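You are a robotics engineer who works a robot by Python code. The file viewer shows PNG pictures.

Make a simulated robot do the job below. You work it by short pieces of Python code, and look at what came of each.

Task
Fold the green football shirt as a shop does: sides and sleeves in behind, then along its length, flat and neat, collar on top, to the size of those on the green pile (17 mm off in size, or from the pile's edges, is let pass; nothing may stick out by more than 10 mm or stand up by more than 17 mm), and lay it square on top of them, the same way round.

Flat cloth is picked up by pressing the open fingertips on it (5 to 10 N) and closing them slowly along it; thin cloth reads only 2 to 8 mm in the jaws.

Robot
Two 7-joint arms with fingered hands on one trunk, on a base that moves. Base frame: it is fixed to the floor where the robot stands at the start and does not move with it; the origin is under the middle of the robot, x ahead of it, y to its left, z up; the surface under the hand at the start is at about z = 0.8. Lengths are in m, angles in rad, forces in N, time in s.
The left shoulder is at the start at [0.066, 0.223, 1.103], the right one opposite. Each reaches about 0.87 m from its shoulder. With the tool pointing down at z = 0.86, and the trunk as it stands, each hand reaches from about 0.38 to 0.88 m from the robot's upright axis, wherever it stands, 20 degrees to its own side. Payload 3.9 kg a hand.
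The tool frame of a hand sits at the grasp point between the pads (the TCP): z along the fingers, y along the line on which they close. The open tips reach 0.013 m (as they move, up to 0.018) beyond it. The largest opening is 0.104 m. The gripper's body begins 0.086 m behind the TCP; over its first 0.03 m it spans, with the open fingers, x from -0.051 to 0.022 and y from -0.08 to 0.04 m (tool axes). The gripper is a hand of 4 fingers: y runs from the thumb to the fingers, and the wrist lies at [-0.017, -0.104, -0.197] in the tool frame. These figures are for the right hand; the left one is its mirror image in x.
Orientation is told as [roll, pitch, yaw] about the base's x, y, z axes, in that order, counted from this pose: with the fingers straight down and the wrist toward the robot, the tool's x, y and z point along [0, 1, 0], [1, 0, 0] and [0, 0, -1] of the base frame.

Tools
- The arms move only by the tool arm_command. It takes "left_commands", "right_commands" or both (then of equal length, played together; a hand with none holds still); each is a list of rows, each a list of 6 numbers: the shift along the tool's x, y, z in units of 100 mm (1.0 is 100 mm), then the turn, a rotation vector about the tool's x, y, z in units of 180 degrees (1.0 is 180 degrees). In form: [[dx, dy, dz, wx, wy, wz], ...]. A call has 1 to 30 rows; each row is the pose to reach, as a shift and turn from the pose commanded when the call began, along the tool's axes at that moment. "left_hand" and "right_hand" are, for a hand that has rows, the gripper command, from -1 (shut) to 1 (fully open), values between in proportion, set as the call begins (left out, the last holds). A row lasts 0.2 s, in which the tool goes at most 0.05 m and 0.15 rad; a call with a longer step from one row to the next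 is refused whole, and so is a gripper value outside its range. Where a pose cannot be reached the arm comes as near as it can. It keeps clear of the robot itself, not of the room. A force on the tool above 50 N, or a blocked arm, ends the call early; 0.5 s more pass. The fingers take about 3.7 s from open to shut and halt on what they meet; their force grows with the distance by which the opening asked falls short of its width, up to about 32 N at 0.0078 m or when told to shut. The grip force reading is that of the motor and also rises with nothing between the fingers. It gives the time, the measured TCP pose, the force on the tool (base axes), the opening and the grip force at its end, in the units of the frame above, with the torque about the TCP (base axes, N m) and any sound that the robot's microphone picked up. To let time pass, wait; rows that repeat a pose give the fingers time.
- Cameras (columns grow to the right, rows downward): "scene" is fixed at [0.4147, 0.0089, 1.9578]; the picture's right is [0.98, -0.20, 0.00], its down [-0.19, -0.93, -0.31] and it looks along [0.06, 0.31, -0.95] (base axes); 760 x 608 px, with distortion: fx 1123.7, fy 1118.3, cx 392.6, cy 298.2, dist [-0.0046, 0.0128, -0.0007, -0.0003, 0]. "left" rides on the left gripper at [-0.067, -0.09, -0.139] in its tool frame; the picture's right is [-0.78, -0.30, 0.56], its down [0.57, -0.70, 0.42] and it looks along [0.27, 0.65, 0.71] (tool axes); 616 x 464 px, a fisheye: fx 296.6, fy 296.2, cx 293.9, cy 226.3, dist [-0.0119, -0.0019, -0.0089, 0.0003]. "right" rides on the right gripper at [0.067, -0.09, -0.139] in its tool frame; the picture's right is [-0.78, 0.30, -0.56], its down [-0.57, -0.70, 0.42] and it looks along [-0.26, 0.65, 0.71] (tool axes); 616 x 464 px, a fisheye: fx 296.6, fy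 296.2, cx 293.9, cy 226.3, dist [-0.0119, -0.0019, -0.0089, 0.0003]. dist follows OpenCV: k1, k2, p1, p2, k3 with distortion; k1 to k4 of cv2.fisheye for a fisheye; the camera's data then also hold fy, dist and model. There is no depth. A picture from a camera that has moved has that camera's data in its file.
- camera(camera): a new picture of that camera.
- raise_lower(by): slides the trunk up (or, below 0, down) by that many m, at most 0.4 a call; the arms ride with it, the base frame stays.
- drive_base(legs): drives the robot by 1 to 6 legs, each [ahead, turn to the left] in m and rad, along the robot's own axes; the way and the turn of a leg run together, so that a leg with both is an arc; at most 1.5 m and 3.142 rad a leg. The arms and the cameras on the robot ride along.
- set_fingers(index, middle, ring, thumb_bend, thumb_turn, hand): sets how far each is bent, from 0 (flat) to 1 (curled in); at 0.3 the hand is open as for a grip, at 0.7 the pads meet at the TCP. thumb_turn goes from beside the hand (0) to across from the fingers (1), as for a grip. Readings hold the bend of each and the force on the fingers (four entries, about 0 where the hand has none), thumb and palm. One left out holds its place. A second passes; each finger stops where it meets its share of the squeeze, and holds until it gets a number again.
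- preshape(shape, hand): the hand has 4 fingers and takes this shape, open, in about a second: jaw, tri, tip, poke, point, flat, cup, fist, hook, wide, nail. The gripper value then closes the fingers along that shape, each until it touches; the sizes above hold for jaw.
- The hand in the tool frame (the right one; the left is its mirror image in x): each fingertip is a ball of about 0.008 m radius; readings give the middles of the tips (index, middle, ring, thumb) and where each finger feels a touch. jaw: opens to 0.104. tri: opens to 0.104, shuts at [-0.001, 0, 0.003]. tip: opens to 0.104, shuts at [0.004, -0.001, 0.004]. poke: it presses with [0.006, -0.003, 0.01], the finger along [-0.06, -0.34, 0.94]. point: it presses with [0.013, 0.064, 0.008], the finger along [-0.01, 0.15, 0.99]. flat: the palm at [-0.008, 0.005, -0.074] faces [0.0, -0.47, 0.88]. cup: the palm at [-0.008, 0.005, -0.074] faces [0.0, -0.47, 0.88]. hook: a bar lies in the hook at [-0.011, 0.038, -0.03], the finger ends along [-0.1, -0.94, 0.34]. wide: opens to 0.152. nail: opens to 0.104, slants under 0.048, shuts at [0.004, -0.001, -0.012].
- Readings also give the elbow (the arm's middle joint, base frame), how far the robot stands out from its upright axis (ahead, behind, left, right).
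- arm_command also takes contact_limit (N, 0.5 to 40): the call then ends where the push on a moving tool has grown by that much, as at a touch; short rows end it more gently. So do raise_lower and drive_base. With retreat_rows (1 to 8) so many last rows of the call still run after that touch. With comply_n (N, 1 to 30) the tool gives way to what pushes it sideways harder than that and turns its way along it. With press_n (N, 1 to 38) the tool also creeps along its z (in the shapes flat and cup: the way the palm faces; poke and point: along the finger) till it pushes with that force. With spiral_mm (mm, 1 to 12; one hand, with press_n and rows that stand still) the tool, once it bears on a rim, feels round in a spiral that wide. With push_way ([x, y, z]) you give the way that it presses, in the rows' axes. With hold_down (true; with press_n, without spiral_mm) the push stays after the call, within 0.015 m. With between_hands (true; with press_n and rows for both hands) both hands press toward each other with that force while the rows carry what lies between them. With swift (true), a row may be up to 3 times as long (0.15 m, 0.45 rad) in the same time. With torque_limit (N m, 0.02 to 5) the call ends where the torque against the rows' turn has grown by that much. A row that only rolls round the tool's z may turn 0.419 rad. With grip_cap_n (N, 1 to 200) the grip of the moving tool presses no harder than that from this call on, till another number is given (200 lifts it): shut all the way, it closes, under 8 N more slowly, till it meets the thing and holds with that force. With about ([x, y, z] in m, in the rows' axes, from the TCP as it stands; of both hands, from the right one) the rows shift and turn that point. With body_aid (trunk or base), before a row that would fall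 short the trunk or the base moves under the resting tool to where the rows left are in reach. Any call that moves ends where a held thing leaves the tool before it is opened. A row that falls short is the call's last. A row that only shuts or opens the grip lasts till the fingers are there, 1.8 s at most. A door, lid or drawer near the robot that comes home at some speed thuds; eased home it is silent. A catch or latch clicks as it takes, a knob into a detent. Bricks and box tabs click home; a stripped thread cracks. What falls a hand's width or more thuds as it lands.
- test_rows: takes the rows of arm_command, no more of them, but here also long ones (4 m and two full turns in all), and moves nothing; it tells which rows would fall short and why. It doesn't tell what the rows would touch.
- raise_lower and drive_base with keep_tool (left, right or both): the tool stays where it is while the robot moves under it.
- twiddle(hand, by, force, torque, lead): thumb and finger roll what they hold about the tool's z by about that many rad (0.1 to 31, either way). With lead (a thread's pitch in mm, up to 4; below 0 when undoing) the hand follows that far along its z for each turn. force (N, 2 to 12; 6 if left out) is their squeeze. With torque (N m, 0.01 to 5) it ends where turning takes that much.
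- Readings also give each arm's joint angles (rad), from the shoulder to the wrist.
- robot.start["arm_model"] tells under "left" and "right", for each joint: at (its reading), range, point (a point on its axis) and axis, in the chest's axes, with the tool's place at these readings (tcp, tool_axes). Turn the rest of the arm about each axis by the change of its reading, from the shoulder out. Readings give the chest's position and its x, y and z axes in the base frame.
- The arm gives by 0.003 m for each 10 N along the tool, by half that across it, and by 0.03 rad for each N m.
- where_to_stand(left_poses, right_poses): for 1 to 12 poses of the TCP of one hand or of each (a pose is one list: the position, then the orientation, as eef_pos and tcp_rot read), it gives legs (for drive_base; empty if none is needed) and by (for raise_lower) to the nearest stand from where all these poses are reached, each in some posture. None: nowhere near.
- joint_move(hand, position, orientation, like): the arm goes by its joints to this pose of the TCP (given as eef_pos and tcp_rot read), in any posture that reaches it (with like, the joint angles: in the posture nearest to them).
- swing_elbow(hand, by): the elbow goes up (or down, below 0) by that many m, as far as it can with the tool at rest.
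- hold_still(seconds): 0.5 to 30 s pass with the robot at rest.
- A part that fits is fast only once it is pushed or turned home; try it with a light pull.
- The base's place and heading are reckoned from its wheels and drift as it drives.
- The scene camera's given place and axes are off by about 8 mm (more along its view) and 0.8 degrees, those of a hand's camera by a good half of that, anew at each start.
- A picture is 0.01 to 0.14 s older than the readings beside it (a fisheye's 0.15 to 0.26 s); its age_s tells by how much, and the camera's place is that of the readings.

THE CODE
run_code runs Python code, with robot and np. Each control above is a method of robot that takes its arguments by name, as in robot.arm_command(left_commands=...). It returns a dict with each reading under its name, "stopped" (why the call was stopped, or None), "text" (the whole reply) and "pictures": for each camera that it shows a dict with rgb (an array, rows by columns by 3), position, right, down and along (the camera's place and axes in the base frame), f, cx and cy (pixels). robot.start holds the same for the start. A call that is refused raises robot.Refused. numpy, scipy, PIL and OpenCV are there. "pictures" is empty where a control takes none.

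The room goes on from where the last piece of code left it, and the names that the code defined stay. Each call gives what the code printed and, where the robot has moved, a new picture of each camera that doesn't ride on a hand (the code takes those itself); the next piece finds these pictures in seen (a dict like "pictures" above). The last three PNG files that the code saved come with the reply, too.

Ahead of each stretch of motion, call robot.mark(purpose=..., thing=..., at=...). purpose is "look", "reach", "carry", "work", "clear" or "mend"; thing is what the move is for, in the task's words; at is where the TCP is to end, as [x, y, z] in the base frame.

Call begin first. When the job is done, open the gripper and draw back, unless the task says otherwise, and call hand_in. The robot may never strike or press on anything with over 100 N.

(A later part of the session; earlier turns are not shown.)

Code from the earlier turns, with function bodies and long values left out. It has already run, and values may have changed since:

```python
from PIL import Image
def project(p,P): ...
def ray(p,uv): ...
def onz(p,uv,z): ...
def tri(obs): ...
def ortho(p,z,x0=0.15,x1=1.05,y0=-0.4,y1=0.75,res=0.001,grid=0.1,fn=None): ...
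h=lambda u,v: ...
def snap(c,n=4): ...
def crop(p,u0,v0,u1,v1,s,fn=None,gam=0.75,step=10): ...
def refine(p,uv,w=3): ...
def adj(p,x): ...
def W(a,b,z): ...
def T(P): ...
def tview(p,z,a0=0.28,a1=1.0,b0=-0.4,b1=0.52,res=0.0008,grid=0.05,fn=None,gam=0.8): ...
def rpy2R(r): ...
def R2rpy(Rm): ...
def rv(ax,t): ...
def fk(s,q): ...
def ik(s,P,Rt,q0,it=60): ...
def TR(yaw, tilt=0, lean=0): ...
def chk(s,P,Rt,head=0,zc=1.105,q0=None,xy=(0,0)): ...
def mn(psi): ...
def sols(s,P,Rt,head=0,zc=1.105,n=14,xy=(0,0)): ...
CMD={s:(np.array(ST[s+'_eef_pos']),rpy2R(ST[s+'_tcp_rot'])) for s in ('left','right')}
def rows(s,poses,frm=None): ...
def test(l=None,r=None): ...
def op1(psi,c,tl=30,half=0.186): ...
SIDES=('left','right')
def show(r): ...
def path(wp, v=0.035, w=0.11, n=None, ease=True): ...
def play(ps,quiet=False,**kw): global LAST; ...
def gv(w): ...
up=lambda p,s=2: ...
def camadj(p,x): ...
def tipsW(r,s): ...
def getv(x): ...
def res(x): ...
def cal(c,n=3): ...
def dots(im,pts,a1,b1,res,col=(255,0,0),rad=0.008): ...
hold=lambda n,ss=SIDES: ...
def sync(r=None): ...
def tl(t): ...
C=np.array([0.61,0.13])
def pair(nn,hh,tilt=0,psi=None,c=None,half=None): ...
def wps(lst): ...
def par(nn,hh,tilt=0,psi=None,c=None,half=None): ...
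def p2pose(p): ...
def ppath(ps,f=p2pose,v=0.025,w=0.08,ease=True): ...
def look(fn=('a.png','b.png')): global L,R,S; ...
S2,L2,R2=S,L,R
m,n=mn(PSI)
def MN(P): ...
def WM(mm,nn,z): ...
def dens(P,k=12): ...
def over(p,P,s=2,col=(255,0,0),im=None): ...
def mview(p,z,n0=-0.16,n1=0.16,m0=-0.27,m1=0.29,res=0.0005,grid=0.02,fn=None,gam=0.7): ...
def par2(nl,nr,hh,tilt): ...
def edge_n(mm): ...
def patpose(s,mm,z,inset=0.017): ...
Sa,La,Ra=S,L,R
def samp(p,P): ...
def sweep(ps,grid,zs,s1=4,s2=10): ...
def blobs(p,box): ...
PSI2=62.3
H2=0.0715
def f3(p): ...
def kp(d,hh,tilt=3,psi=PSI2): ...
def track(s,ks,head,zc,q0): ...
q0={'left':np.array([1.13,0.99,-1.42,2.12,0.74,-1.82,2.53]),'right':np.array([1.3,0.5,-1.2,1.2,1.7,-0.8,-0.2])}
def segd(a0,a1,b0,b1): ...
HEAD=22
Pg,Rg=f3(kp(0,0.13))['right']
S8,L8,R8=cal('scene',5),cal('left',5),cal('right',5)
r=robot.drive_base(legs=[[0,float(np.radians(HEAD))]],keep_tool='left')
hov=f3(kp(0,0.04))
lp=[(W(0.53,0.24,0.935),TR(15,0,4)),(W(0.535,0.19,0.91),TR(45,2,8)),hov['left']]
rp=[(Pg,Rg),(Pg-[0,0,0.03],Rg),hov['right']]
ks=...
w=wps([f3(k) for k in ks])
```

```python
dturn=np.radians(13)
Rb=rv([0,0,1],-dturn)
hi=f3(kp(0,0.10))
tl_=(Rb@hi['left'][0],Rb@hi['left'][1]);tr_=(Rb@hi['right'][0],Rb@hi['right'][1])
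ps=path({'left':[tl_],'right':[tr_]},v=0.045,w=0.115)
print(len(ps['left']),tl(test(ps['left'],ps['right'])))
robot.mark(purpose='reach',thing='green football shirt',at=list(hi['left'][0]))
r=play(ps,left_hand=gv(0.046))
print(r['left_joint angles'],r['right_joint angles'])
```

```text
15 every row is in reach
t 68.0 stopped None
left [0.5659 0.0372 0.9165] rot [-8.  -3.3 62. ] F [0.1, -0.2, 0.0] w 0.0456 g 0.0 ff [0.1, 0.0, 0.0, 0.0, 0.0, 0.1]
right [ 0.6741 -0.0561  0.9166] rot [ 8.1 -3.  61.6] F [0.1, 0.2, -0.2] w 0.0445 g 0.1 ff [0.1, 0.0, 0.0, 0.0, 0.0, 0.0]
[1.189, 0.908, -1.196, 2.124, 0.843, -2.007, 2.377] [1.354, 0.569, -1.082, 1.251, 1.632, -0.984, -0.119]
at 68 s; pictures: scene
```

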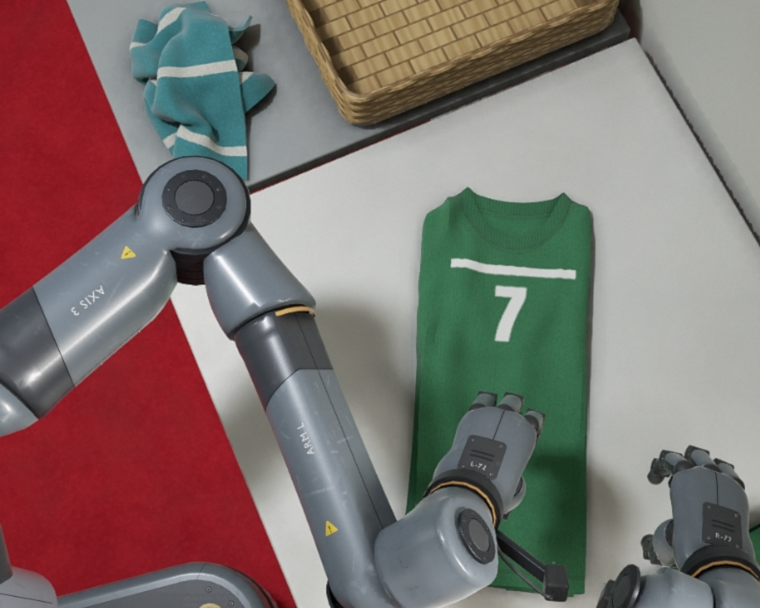

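```python
r=robot.drive_base(legs=[[0,float(dturn)]]);LAST=r;sync();show(r)
print(r['text'].split('\n')[-6:],r['left_elbow'])
S,L,R=cal('scene'),cal('left'),cal('right')
look()
w=wps([f3(k) for k in [kp(0,0.04)]+ks])
print(tl(test(w['left'],w['right'])))
```

```text
t 69.8 stopped None
left [0.5431 0.1628 0.917 ] rot [-8.  -3.2 74.9] F [0.2, -0.1, 0.0] w 0.0456 g 0.0 ff [0.0, 0.0, 0.0, 0.0, 0.0, 0.0]
right [0.6698 0.0959 0.9167] rot [ 8.2 -3.1 75. ] F [0.2, 0.1, -0.2] w 0.0445 g 0.0 ff [0.1, 0.0, 0.1, 0.0, 0.0, 0.0]
['right_elbow: [0.436, -0.1658, 1.0859]', 'trunk travel left (down, up): [-0.554, 0.386]', 'robot x, y, heading: [-0.0002, 0.0006, 0.283]', 'stands out: [0.74, 0.24, 0.44, 0.35]', 'chest position: [0.0005, -0.0001, 1.104]', 'chest axes: [[0.9604, 0.2785, -0.0003], [-0.2785, 0.9604, 0.0003], [0.0004, -0.0002, 1.0]]'] [0.2089, 0.457, 1.0749]
every row is in reach
at 70 s; pictures: scene, a.png, b.png
```

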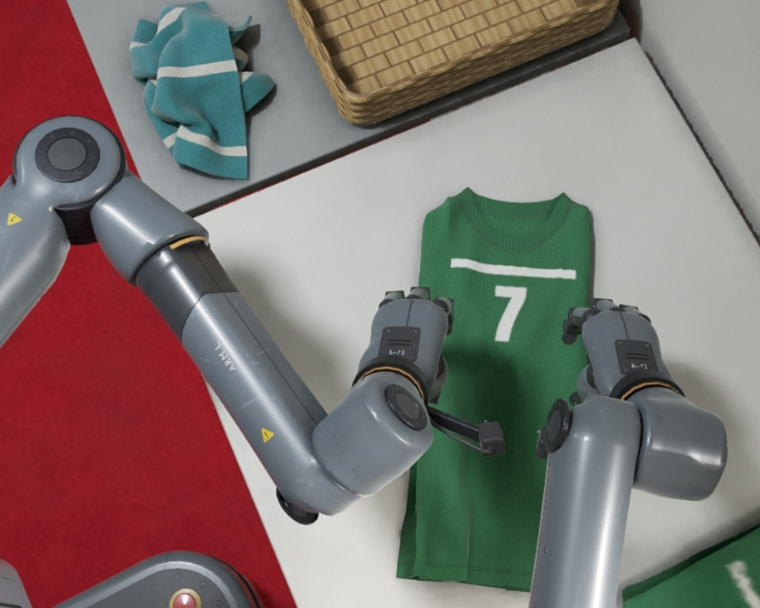

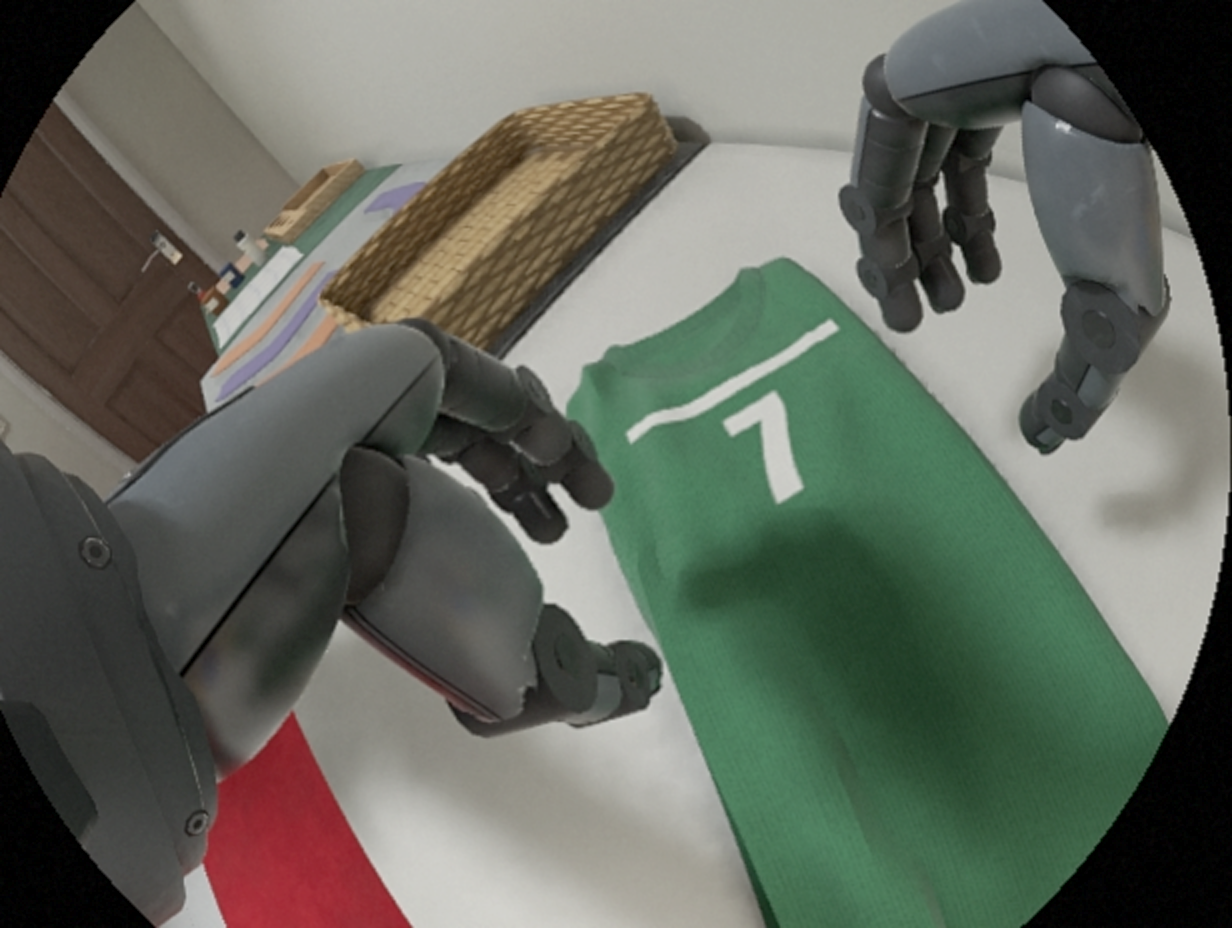

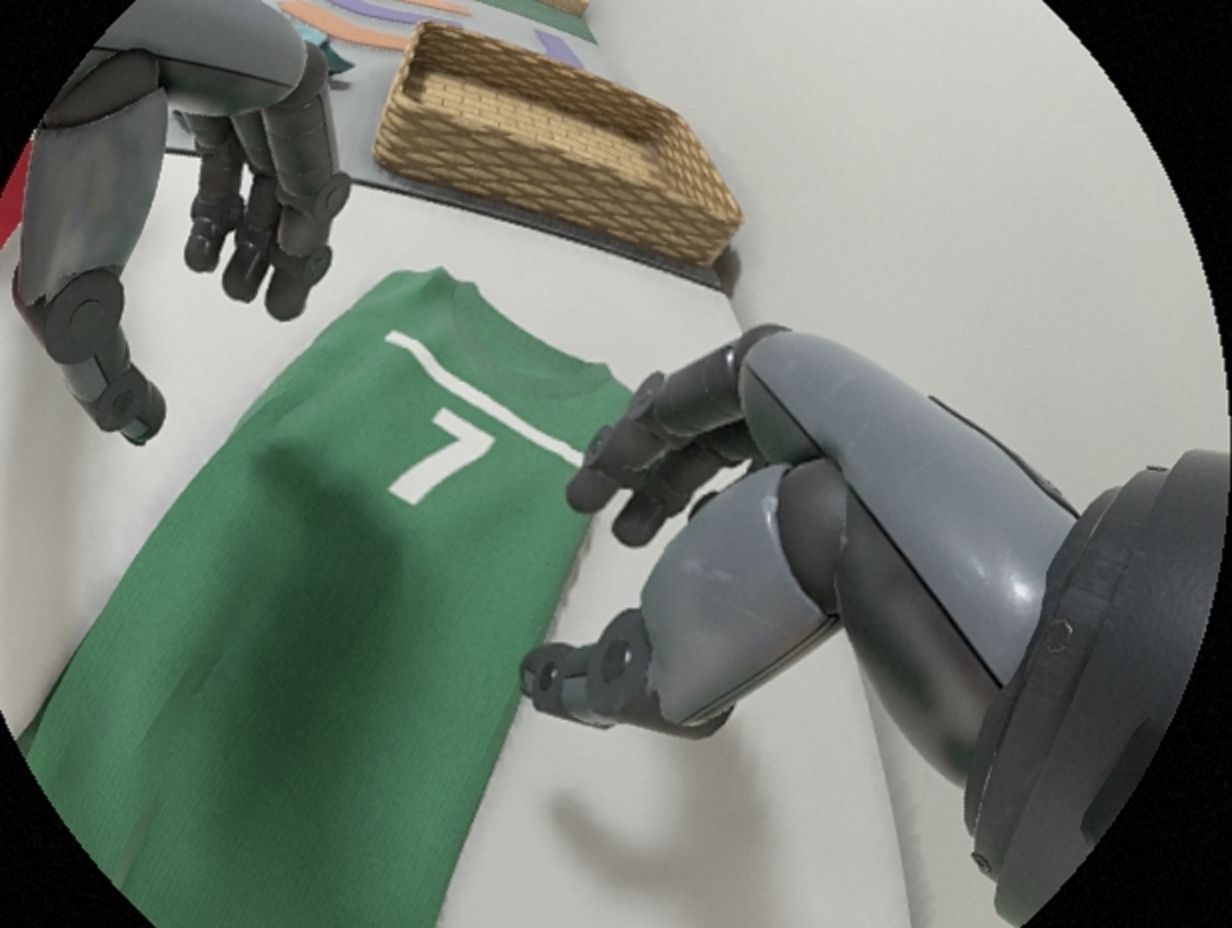

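```python
ims=[]
g=f3(kp(0,0))
for s,c in (('left',L),('right',R),('left',S)):
    im=mview(c,0.819,-0.125,0.125,-0.08,0.15,0.0005)
    for s2 in ([s] if c is not S else SIDES):
        tp=MN(g[s2][0]+np.array(LAST[s2+'_fingertips'])@g[s2][1].T)
        dots(im,tp[:,[1,0]],0.125,0.15,0.0005)
        print(s2,tp.round(4).tolist())
    ims.append(im)
Image.fromarray(np.hstack(ims)).save('a.png')
print('7foot',MN(onz(L,h(789,497),0.8195)).round(4),MN(onz(R,h(401,497),0.8195)).round(4),MN(onz(S,(502,340.5),0.8195)).round(4))
print('bar near',MN(onz(L,h(629,438),0.8216)).round(4),MN(onz(R,h(389,334),0.8216)).round(4))
```

```text
left [[0.0271, -0.0663, 0.8163], [0.0264, -0.0857, 0.8133], [0.0249, -0.1074, 0.8143], [-0.0355, -0.073, 0.8123]]
right [[0.0311, 0.0567, 0.8158], [0.031, 0.0772, 0.8124], [0.0324, 0.0987, 0.8142], [-0.0301, 0.0685, 0.8125]]
left [[0.0271, -0.0663, 0.8163], [0.0264, -0.0857, 0.8133], [0.0249, -0.1074, 0.8143], [-0.0355, -0.073, 0.8123]]
right [[0.0311, 0.0567, 0.8158], [0.031, 0.0772, 0.8124], [0.0324, 0.0987, 0.8142], [-0.0301, 0.0685, 0.8125]]
7foot [ 0.0465 -0.0052  0.8195] [ 0.0483 -0.0019  0.8195] [ 0.0472 -0.0043  0.8195]
bar near [ 0.127  -0.0645  0.8216] [ 0.1312 -0.0626  0.8216]
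at 70 s; pictures: a.png
```

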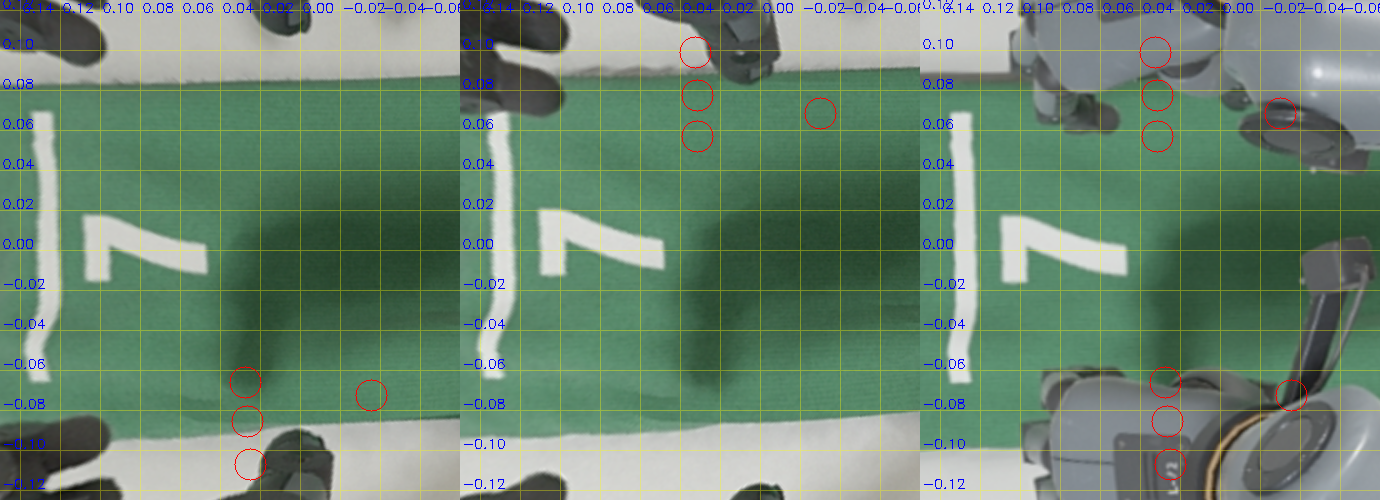

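```python
H2=0.070;C2=C+(-0.002)*m+(-0.002)*n
g=f3(kp(0,0.016))
robot.mark(purpose='reach',thing='green football shirt',at=list(f3(kp(0,0))['left'][0]))
play(path({s:[g[s]] for s in SIDES},v=0.025),quiet=True)
r=play(hold(7),press_n=7.5)
print(r['left_wrist_torque'],r['right_wrist_torque'],r['left_joint angles'])
for s in SIDES:
    F=np.array(r[s+'_contact_force']);Tq=np.array(r[s+'_wrist_torque']);d=np.array([-Tq[1],Tq[0],0])/F[2]; t=T(d);print(s,'centre of push m,n',round(t[:2]@m,3),round(t[:2]@n,3))
```

```text
t 73.9 stopped None
left [0.5478 0.1615 0.8191] rot [-8.1 -3.1 75. ] F [-0.5, 0.0, 5.2] w 0.0465 g 0.1 ff [0.1, 0.0, 0.1, 0.0, 0.0, 0.1]
right [0.6679 0.0993 0.8202] rot [ 7.9 -3.  75.1] F [1.1, -0.3, 7.2] w 0.0454 g 0.0 ff [0.1, 0.1, 0.0, 0.0, 0.0, 0.1]
[-0.1, 0.1, 0.0] [-0.16, 0.04, 0.04] [1.178, 0.867, -1.449, 2.025, 0.74, -1.805, 2.492]
left centre of push m,n -0.024 -0.013
right centre of push m,n -0.023 0.001
at 74 s; pictures: scene
```

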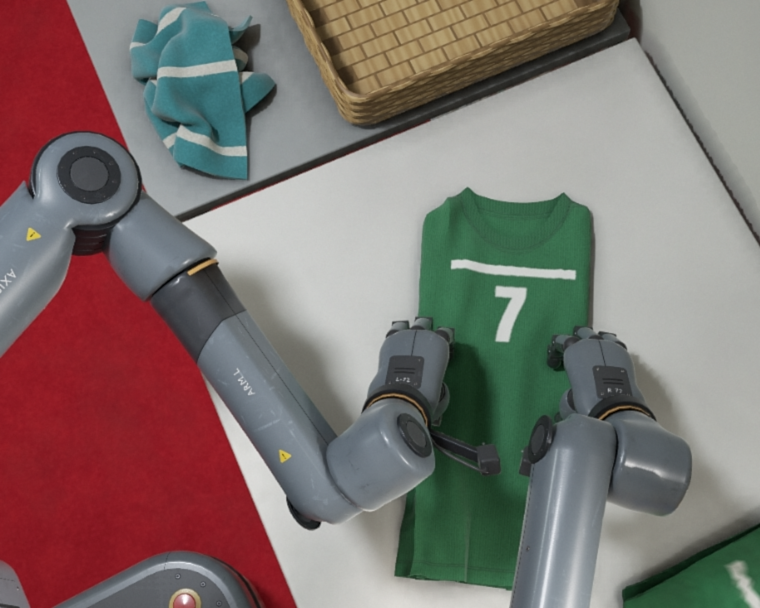

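```python
robot.mark(purpose='work',thing='green football shirt',at=list(CMD['left'][0]))
r=play({s:[(CMD[s][0],f3(kp(0,0,t))[s][1]) for t in (2,1,1,1)] for s in SIDES},press_n=8)
def cop(r):
    for s in SIDES:
        F=np.array(r[s+'_contact_force']);Tq=np.array(r[s+'_wrist_torque']);d=np.array([-Tq[1],Tq[0],0])/F[2]; t=T(d);print(s,'centre of push m,n',round(t[:2]@m,3),round(t[:2]@n,3))
cop(r)
r=play(hold(10),press_n=8,left_hand=-1,right_hand=-1)
look()
mview(S,0.815,-0.14,0.16,fn='c.png')
```

```text
t 75.3 stopped None
left [0.5476 0.1621 0.8178] rot [-8.3 -1.  74.9] F [-0.1, 0.9, 6.0] w 0.0461 g 0.1 ff [0.0, 0.1, 0.0, 0.0, 0.1, 0.0]
right [0.6677 0.0998 0.8201] rot [ 7.7 -1.4 75. ] F [1.4, 0.2, 7.8] w 0.0442 g 0.0 ff [0.0, 0.0, 0.1, 0.0, 0.0, 0.0]
left centre of push m,n -0.0 -0.007
right centre of push m,n -0.006 0.003
t 79.9 stopped None
left [0.5482 0.1608 0.818 ] rot [-8.5 -1.  75. ] F [0.4, -1.4, 10.3] w 0.0 g 32.2 ff [0.0, 0.1, 0.1, 0.0, 0.0, 0.1]
right [0.6665 0.0999 0.8207] rot [ 7.8 -1.5 75.1] F [-0.3, 0.1, 6.5] w 0.0 g 32.2 ff [0.0, 0.0, 0.0, 0.0, 0.1, 0.1]
at 80 s; pictures: scene, a.png, b.png, c.png
```

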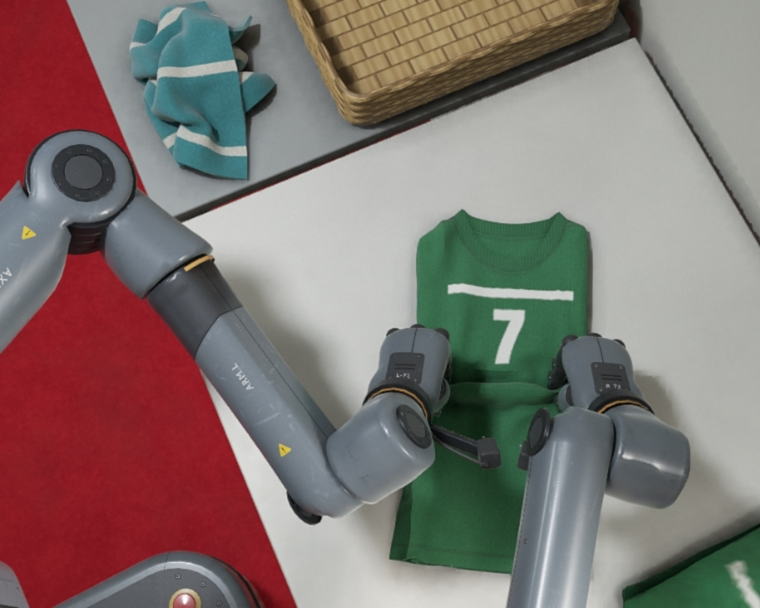

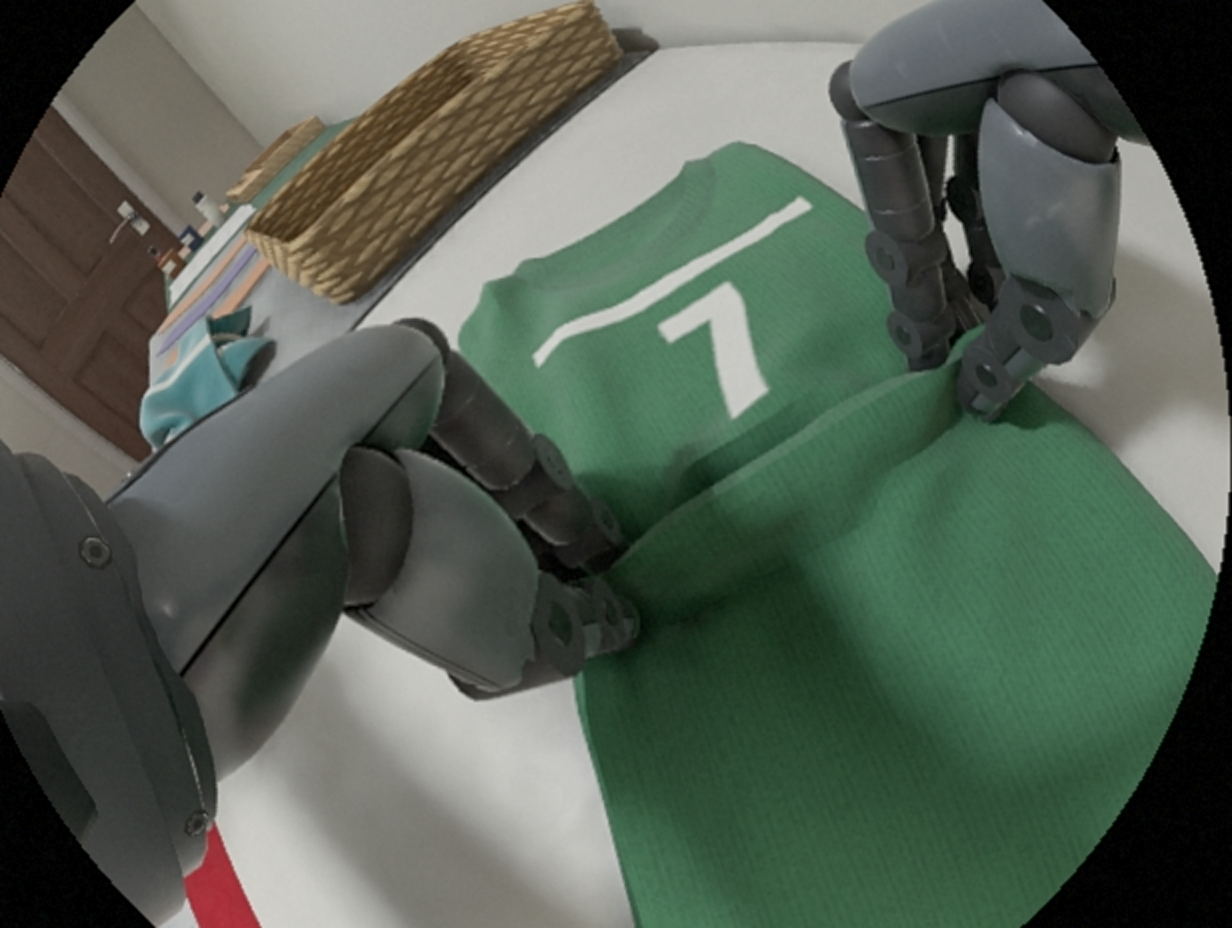

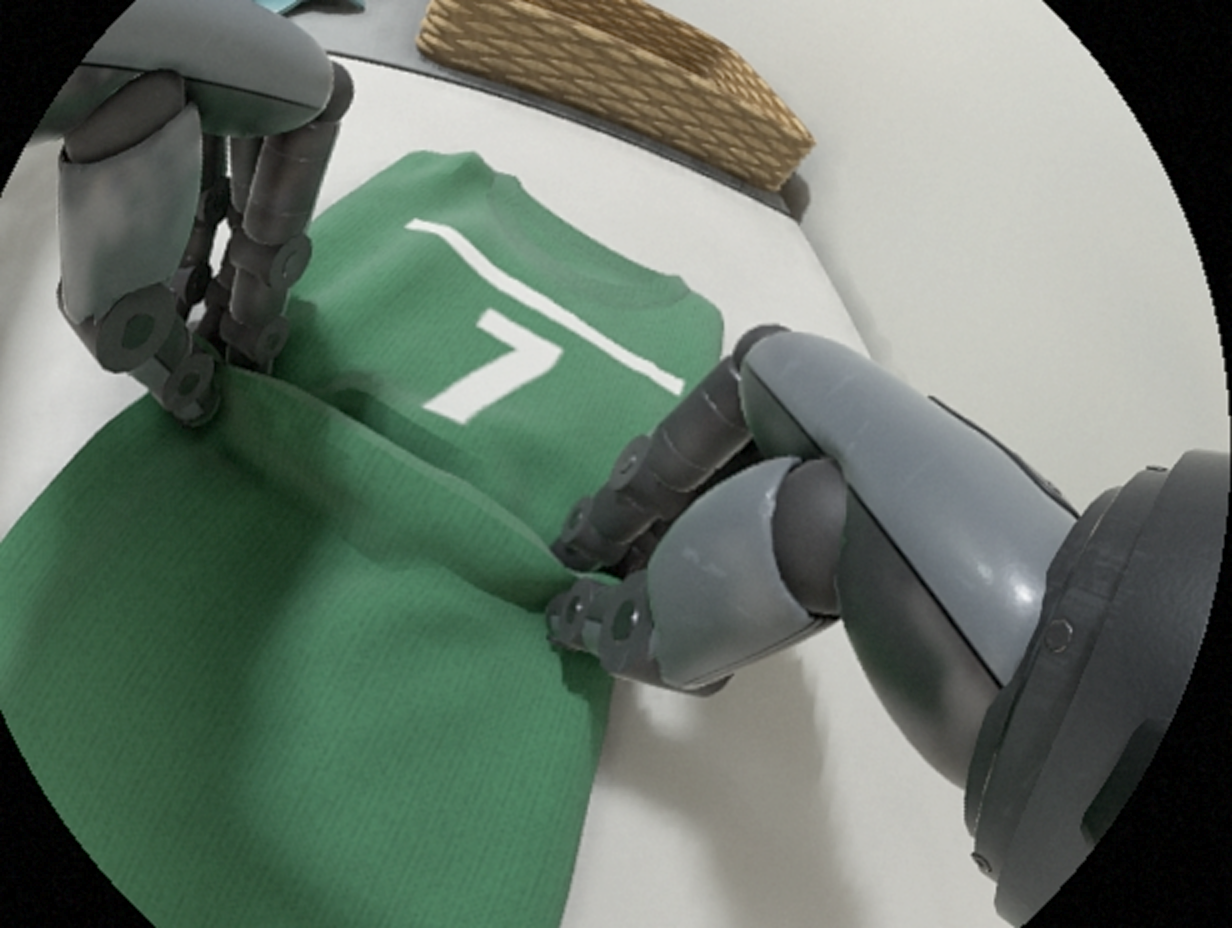

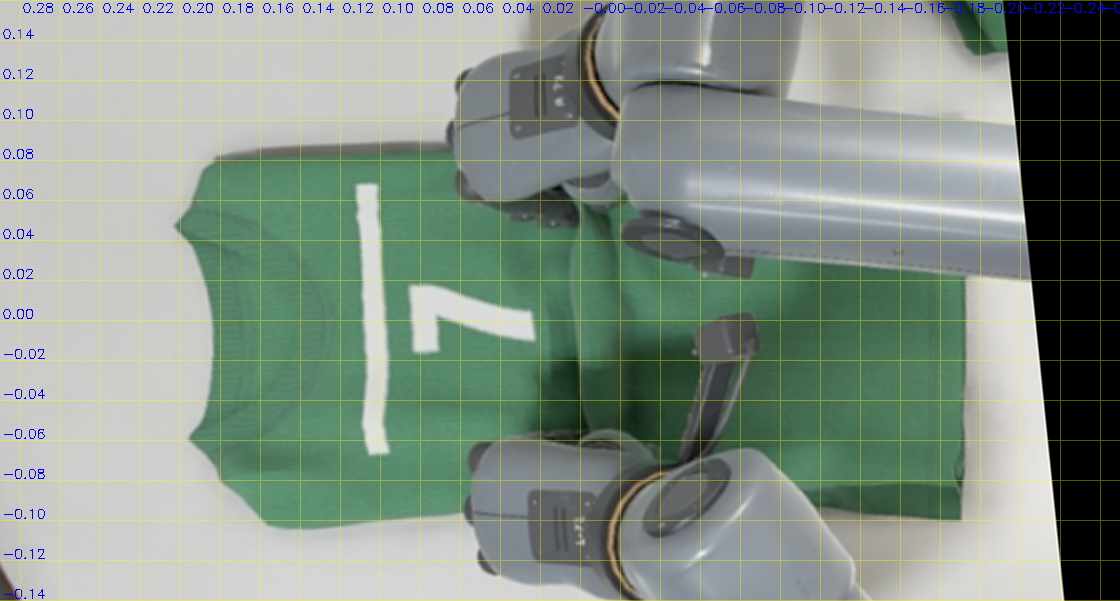

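```python
def cur3():
    pl,pr=T(CMD['left'][0]),T(CMD['right'][0]);d=pl-pr
    return np.r_[(pl[:2]+pr[:2])/2,(pl[2]+pr[2])/2,np.degrees(np.arctan2(d[1],d[0]))-90,1,np.linalg.norm(d[:2])/2]
cur=cur3();print(cur,kp(0,0))
H2=cur[5]+0.0005;C2=cur[:2].copy();PSI2=cur[3];m2,n2=mn(PSI2)
def kp(d,hh,tilt=1,dpsi=0): return np.r_[C2+d*m2,0.819+hh,PSI2-dpsi,tilt,H2]
seq=[cur,kp(-0.003,0.02),kp(-0.035,0.056,0),kp(-0.08,0.065,-3,1),kp(-0.13,0.063,-6,2)]
ps=ppath(seq,f3,v=0.014)
print(len(ps['left']),tl(test(ps['left'],ps['right'])))
robot.mark(purpose='work',thing='green football shirt',at=list(ps['left'][-1][0]))
r=play(ps);cur=seq[-1]
look()
mview(S,0.815,-0.14,0.16,fn='c.png')
```

```text
[ 0.60734644  0.13035324  0.81935    62.76311258  1.          0.06656788] [ 0.60726795  0.12926795  0.817      62.3         3.          0.07      ]
15 every row is in reach
t 83.5 stopped None
left [0.4899 0.0476 0.8763] rot [-8.2  6.1 73.2] F [0.6, 0.1, -0.2] w 0.0 g 31.6 ff [0.0, 0.0, 0.1, 0.0, 0.0, 0.1]
right [ 0.607  -0.0184  0.8762] rot [ 8.   6.1 73.6] F [0.0, 0.4, -0.3] w 0.0 g 32.1 ff [0.0, 0.0, 0.0, 0.0, 0.0, 0.1]
at 84 s; pictures: scene, a.png, b.png, c.png
```

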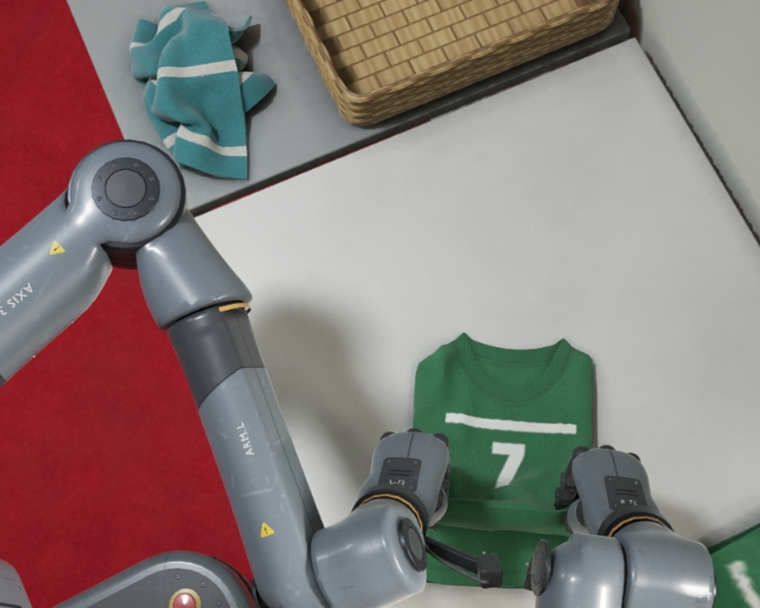

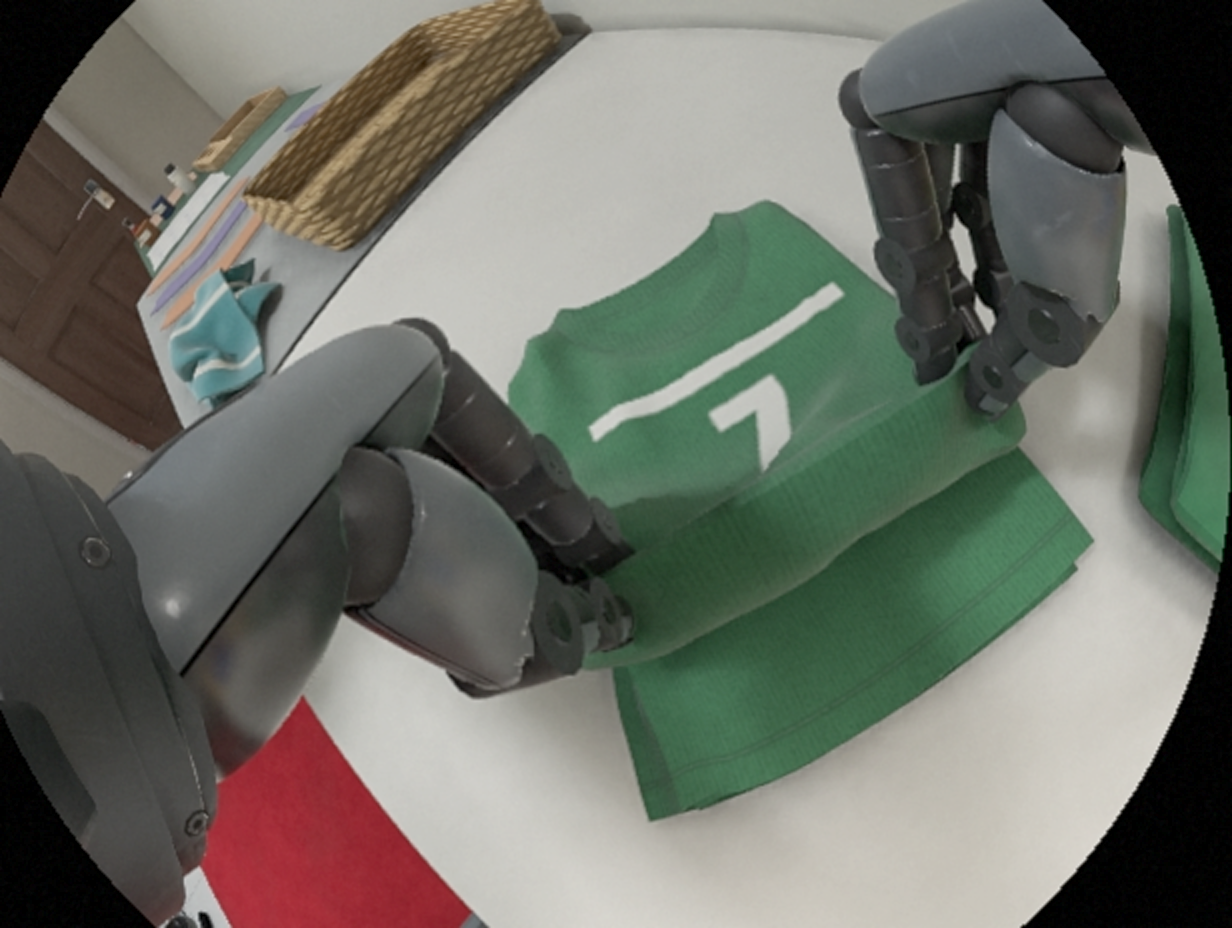

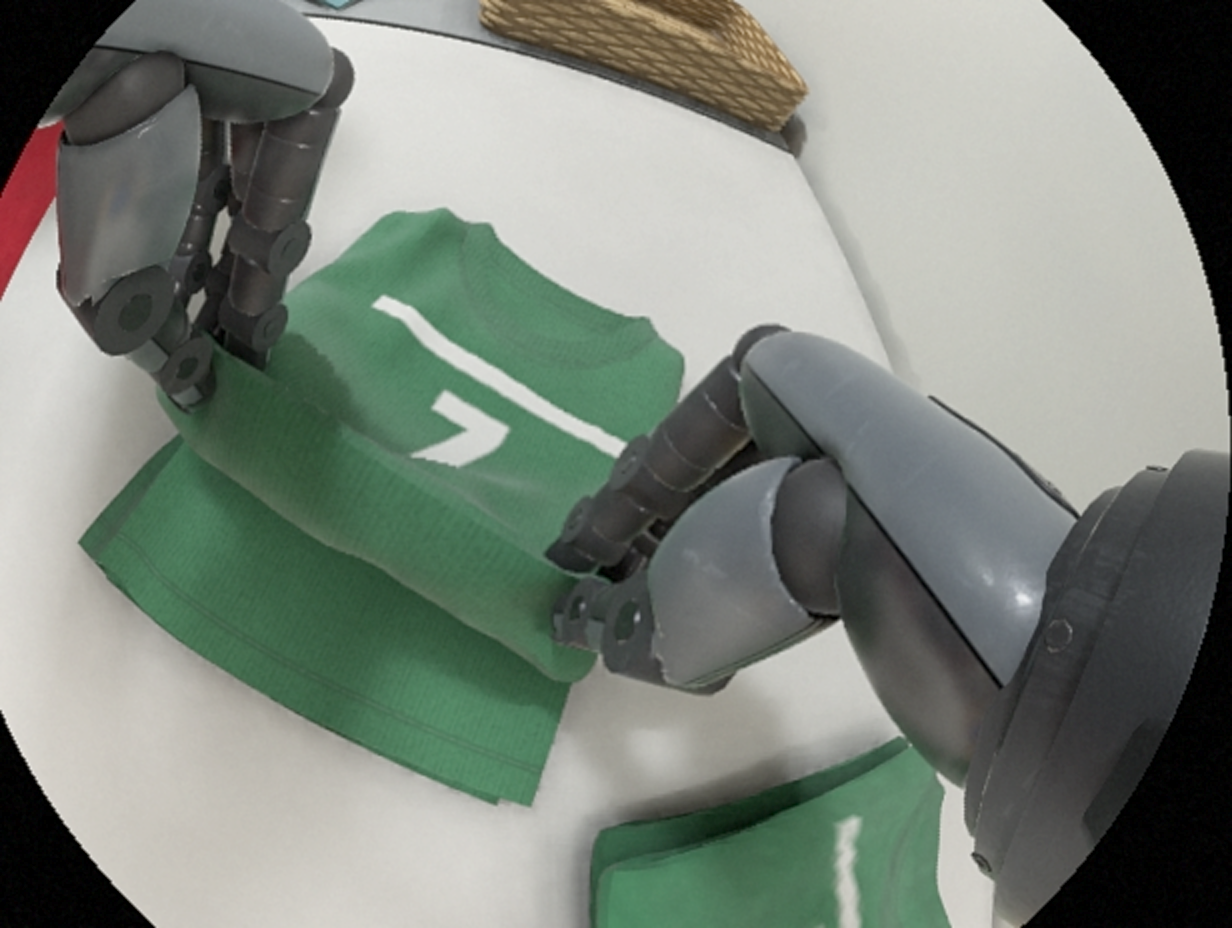

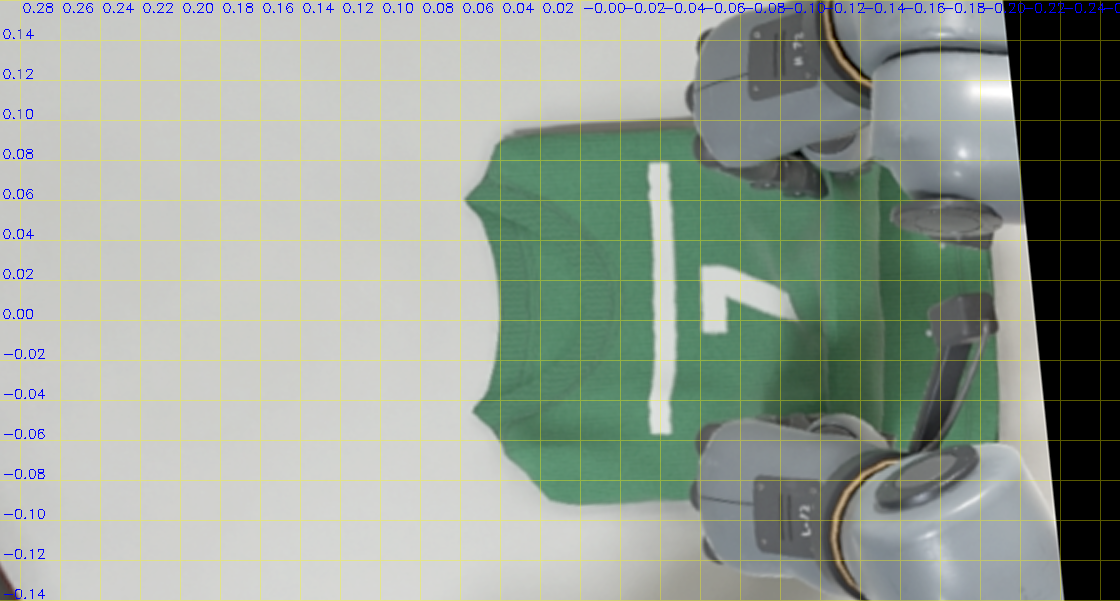

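```python
def kq(d,hh,tilt=1,dpsi=0,dn=0):
    k=kp(d,hh,tilt,dpsi);k[:2]+=dn*n2;return k
seq=[cur,kq(-0.215,0.064,-8,4,-0.003),kq(-0.20,0.095,-6,4,-0.003),kq(-0.16,0.135,-2,3),kq(-0.145,0.19,2,3),kq(-0.14,0.255,5,6)]
p1=ppath(seq[:2],f3,v=0.016);p2=ppath(seq[1:],f3,v=0.018)
ps={s:p1[s]+p2[s] for s in SIDES}
print(len(ps['left']),tl(test(ps['left'],ps['right'])))
```

```text
22 every row is in reach
at 84 s; pictures: scene
```

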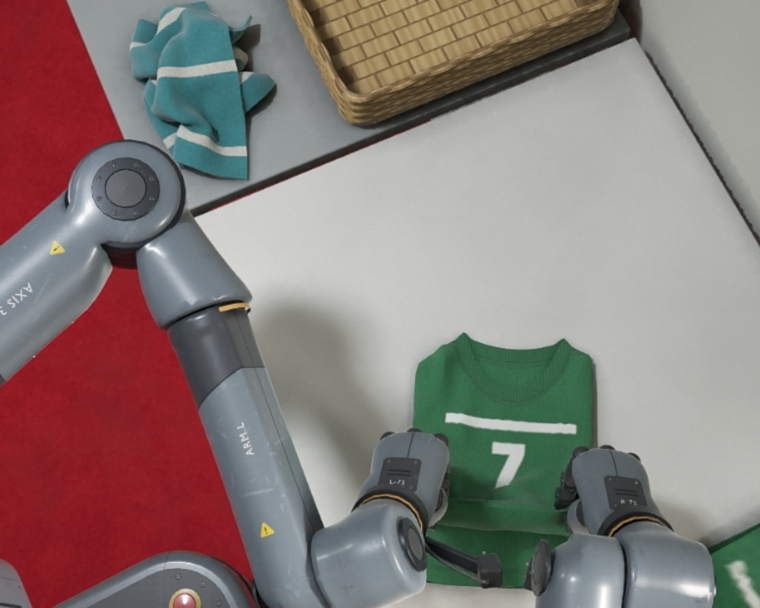

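```python
robot.mark(purpose='work',thing='green football shirt',at=list(ps['left'][-1][0]))
r=play(ps);cur=seq[-1]
print(r['left_joint angles'],r['right_joint angles'])
look()
```

```text
t 88.4 stopped None
left [0.4877 0.043  1.0683] rot [-7.7 -5.1 69.6] F [0.4, 0.1, -0.2] w 0.0 g 32.1 ff [0.0, 0.1, 0.1, 0.0, 0.0, 0.1]
right [ 0.6004 -0.0315  1.068 ] rot [ 8.  -5.2 69.5] F [-0.3, 0.2, -0.4] w 0.0 g 32.2 ff [0.0, 0.1, 0.0, 0.0, 0.0, 0.0]
[2.253, 0.808, -1.658, 2.1, 1.689, -1.731, 2.571] [1.34, 1.114, -0.867, 1.789, 1.792, -1.136, 0.091]
at 91 s; pictures: scene, a.png, b.png
```

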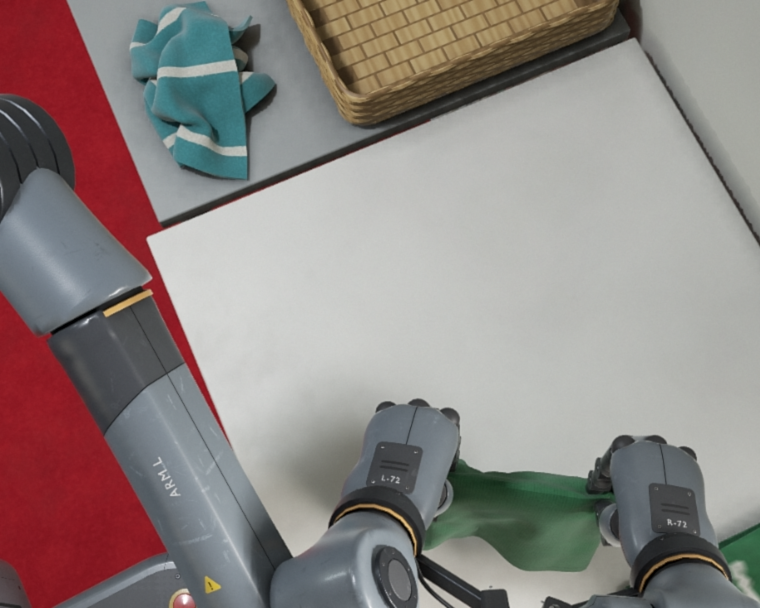

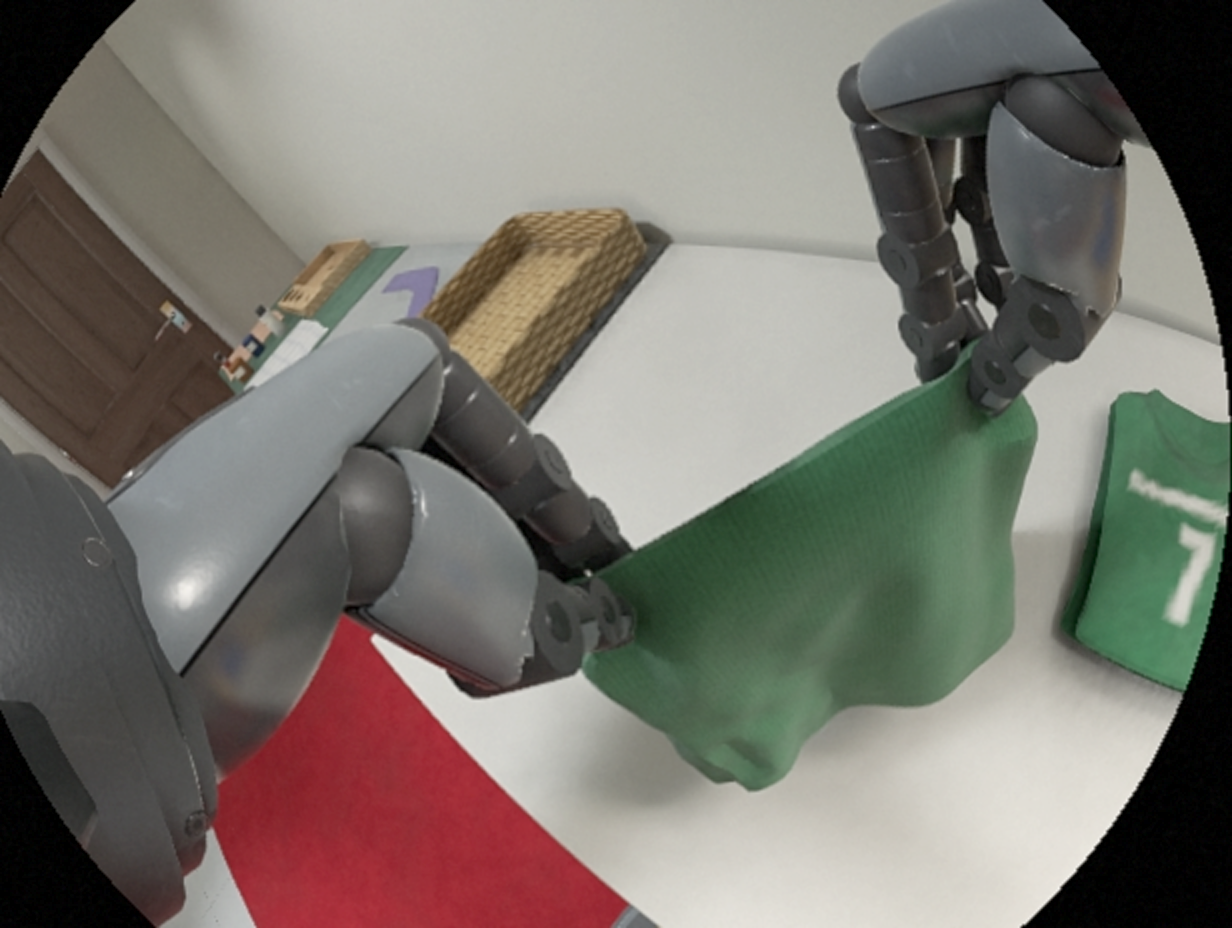

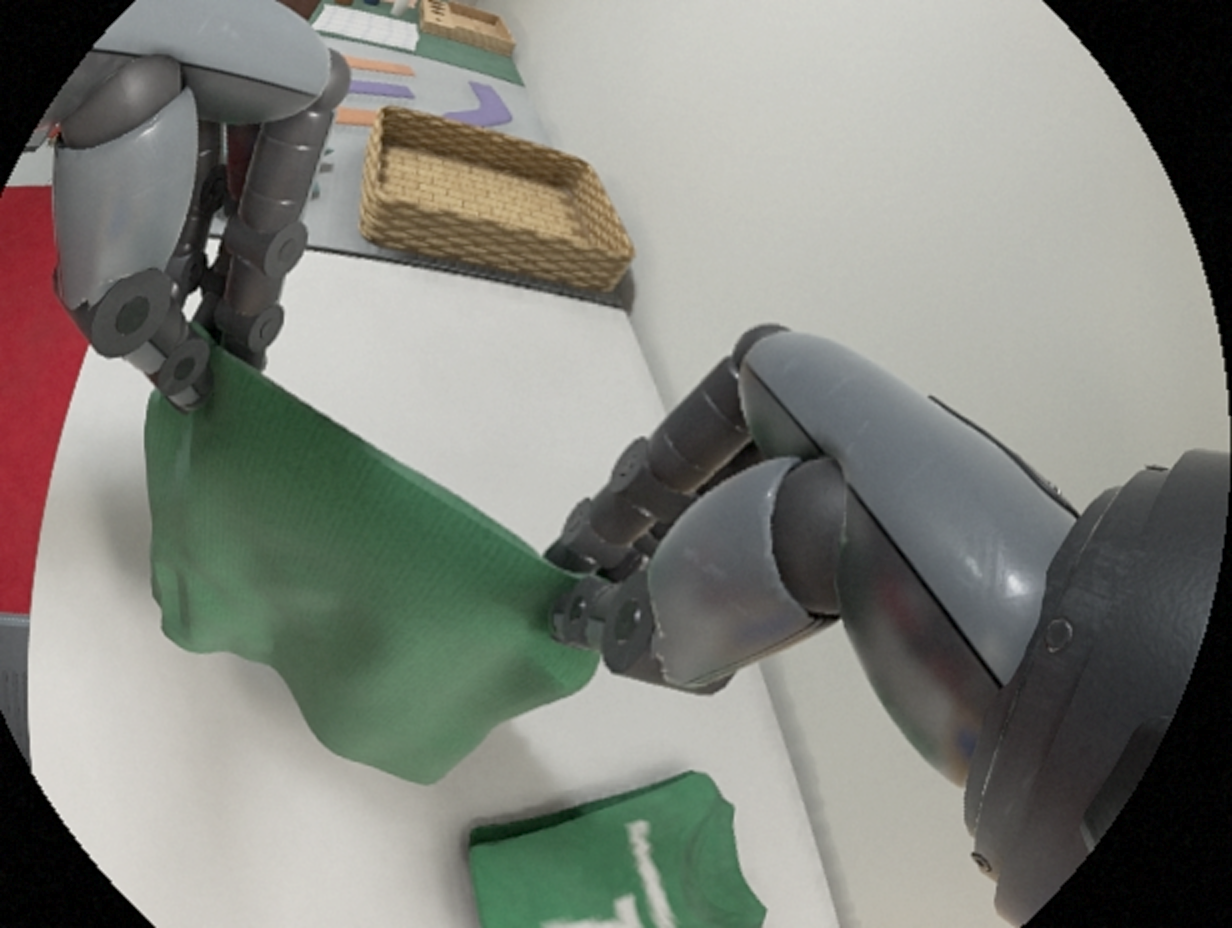

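```python
S9,L9,R9=cal('scene',5),cal('left',5),cal('right',5)
crop(L9,280,170,540,410,5,'a.png',gam=0.6,step=20)
crop(R9,60,160,320,410,5,'b.png',gam=0.7,step=20)
crop(S9,400,440,640,608,5,'c.png',gam=0.6,step=20)
def LOC(P):
    c=cur3();mm_,nn_=mn(c[3]);t=T(P);d=t[...,:2]-c[:2];return np.stack([d@mm_,d@nn_,t[...,2]-c[2]],-1)
for nme,o in {'L corner':[(L9,h(750,790)),(R9,h(165,635))],'R corner':[(L9,h(1013,628)),(R9,h(430,783))],'valley':[(L9,h(845,708)),(R9,h(268,663))],'crest':[(L9,h(930,704)),(R9,h(325,742))]}.items():
    X,e=tri(o);print(nme,LOC(X).round(3),np.round(e,4))
```

```text
L corner [-0.041 -0.091 -0.226] [0.0003 0.0003]
R corner [-0.04   0.085 -0.201] [0.0004 0.0004]
valley [-0.033 -0.02  -0.162] [0.0007 0.0007]
crest [-0.048  0.023 -0.206] [0.0012 0.0012]
at 95 s; pictures: a.png, b.png, c.png
```

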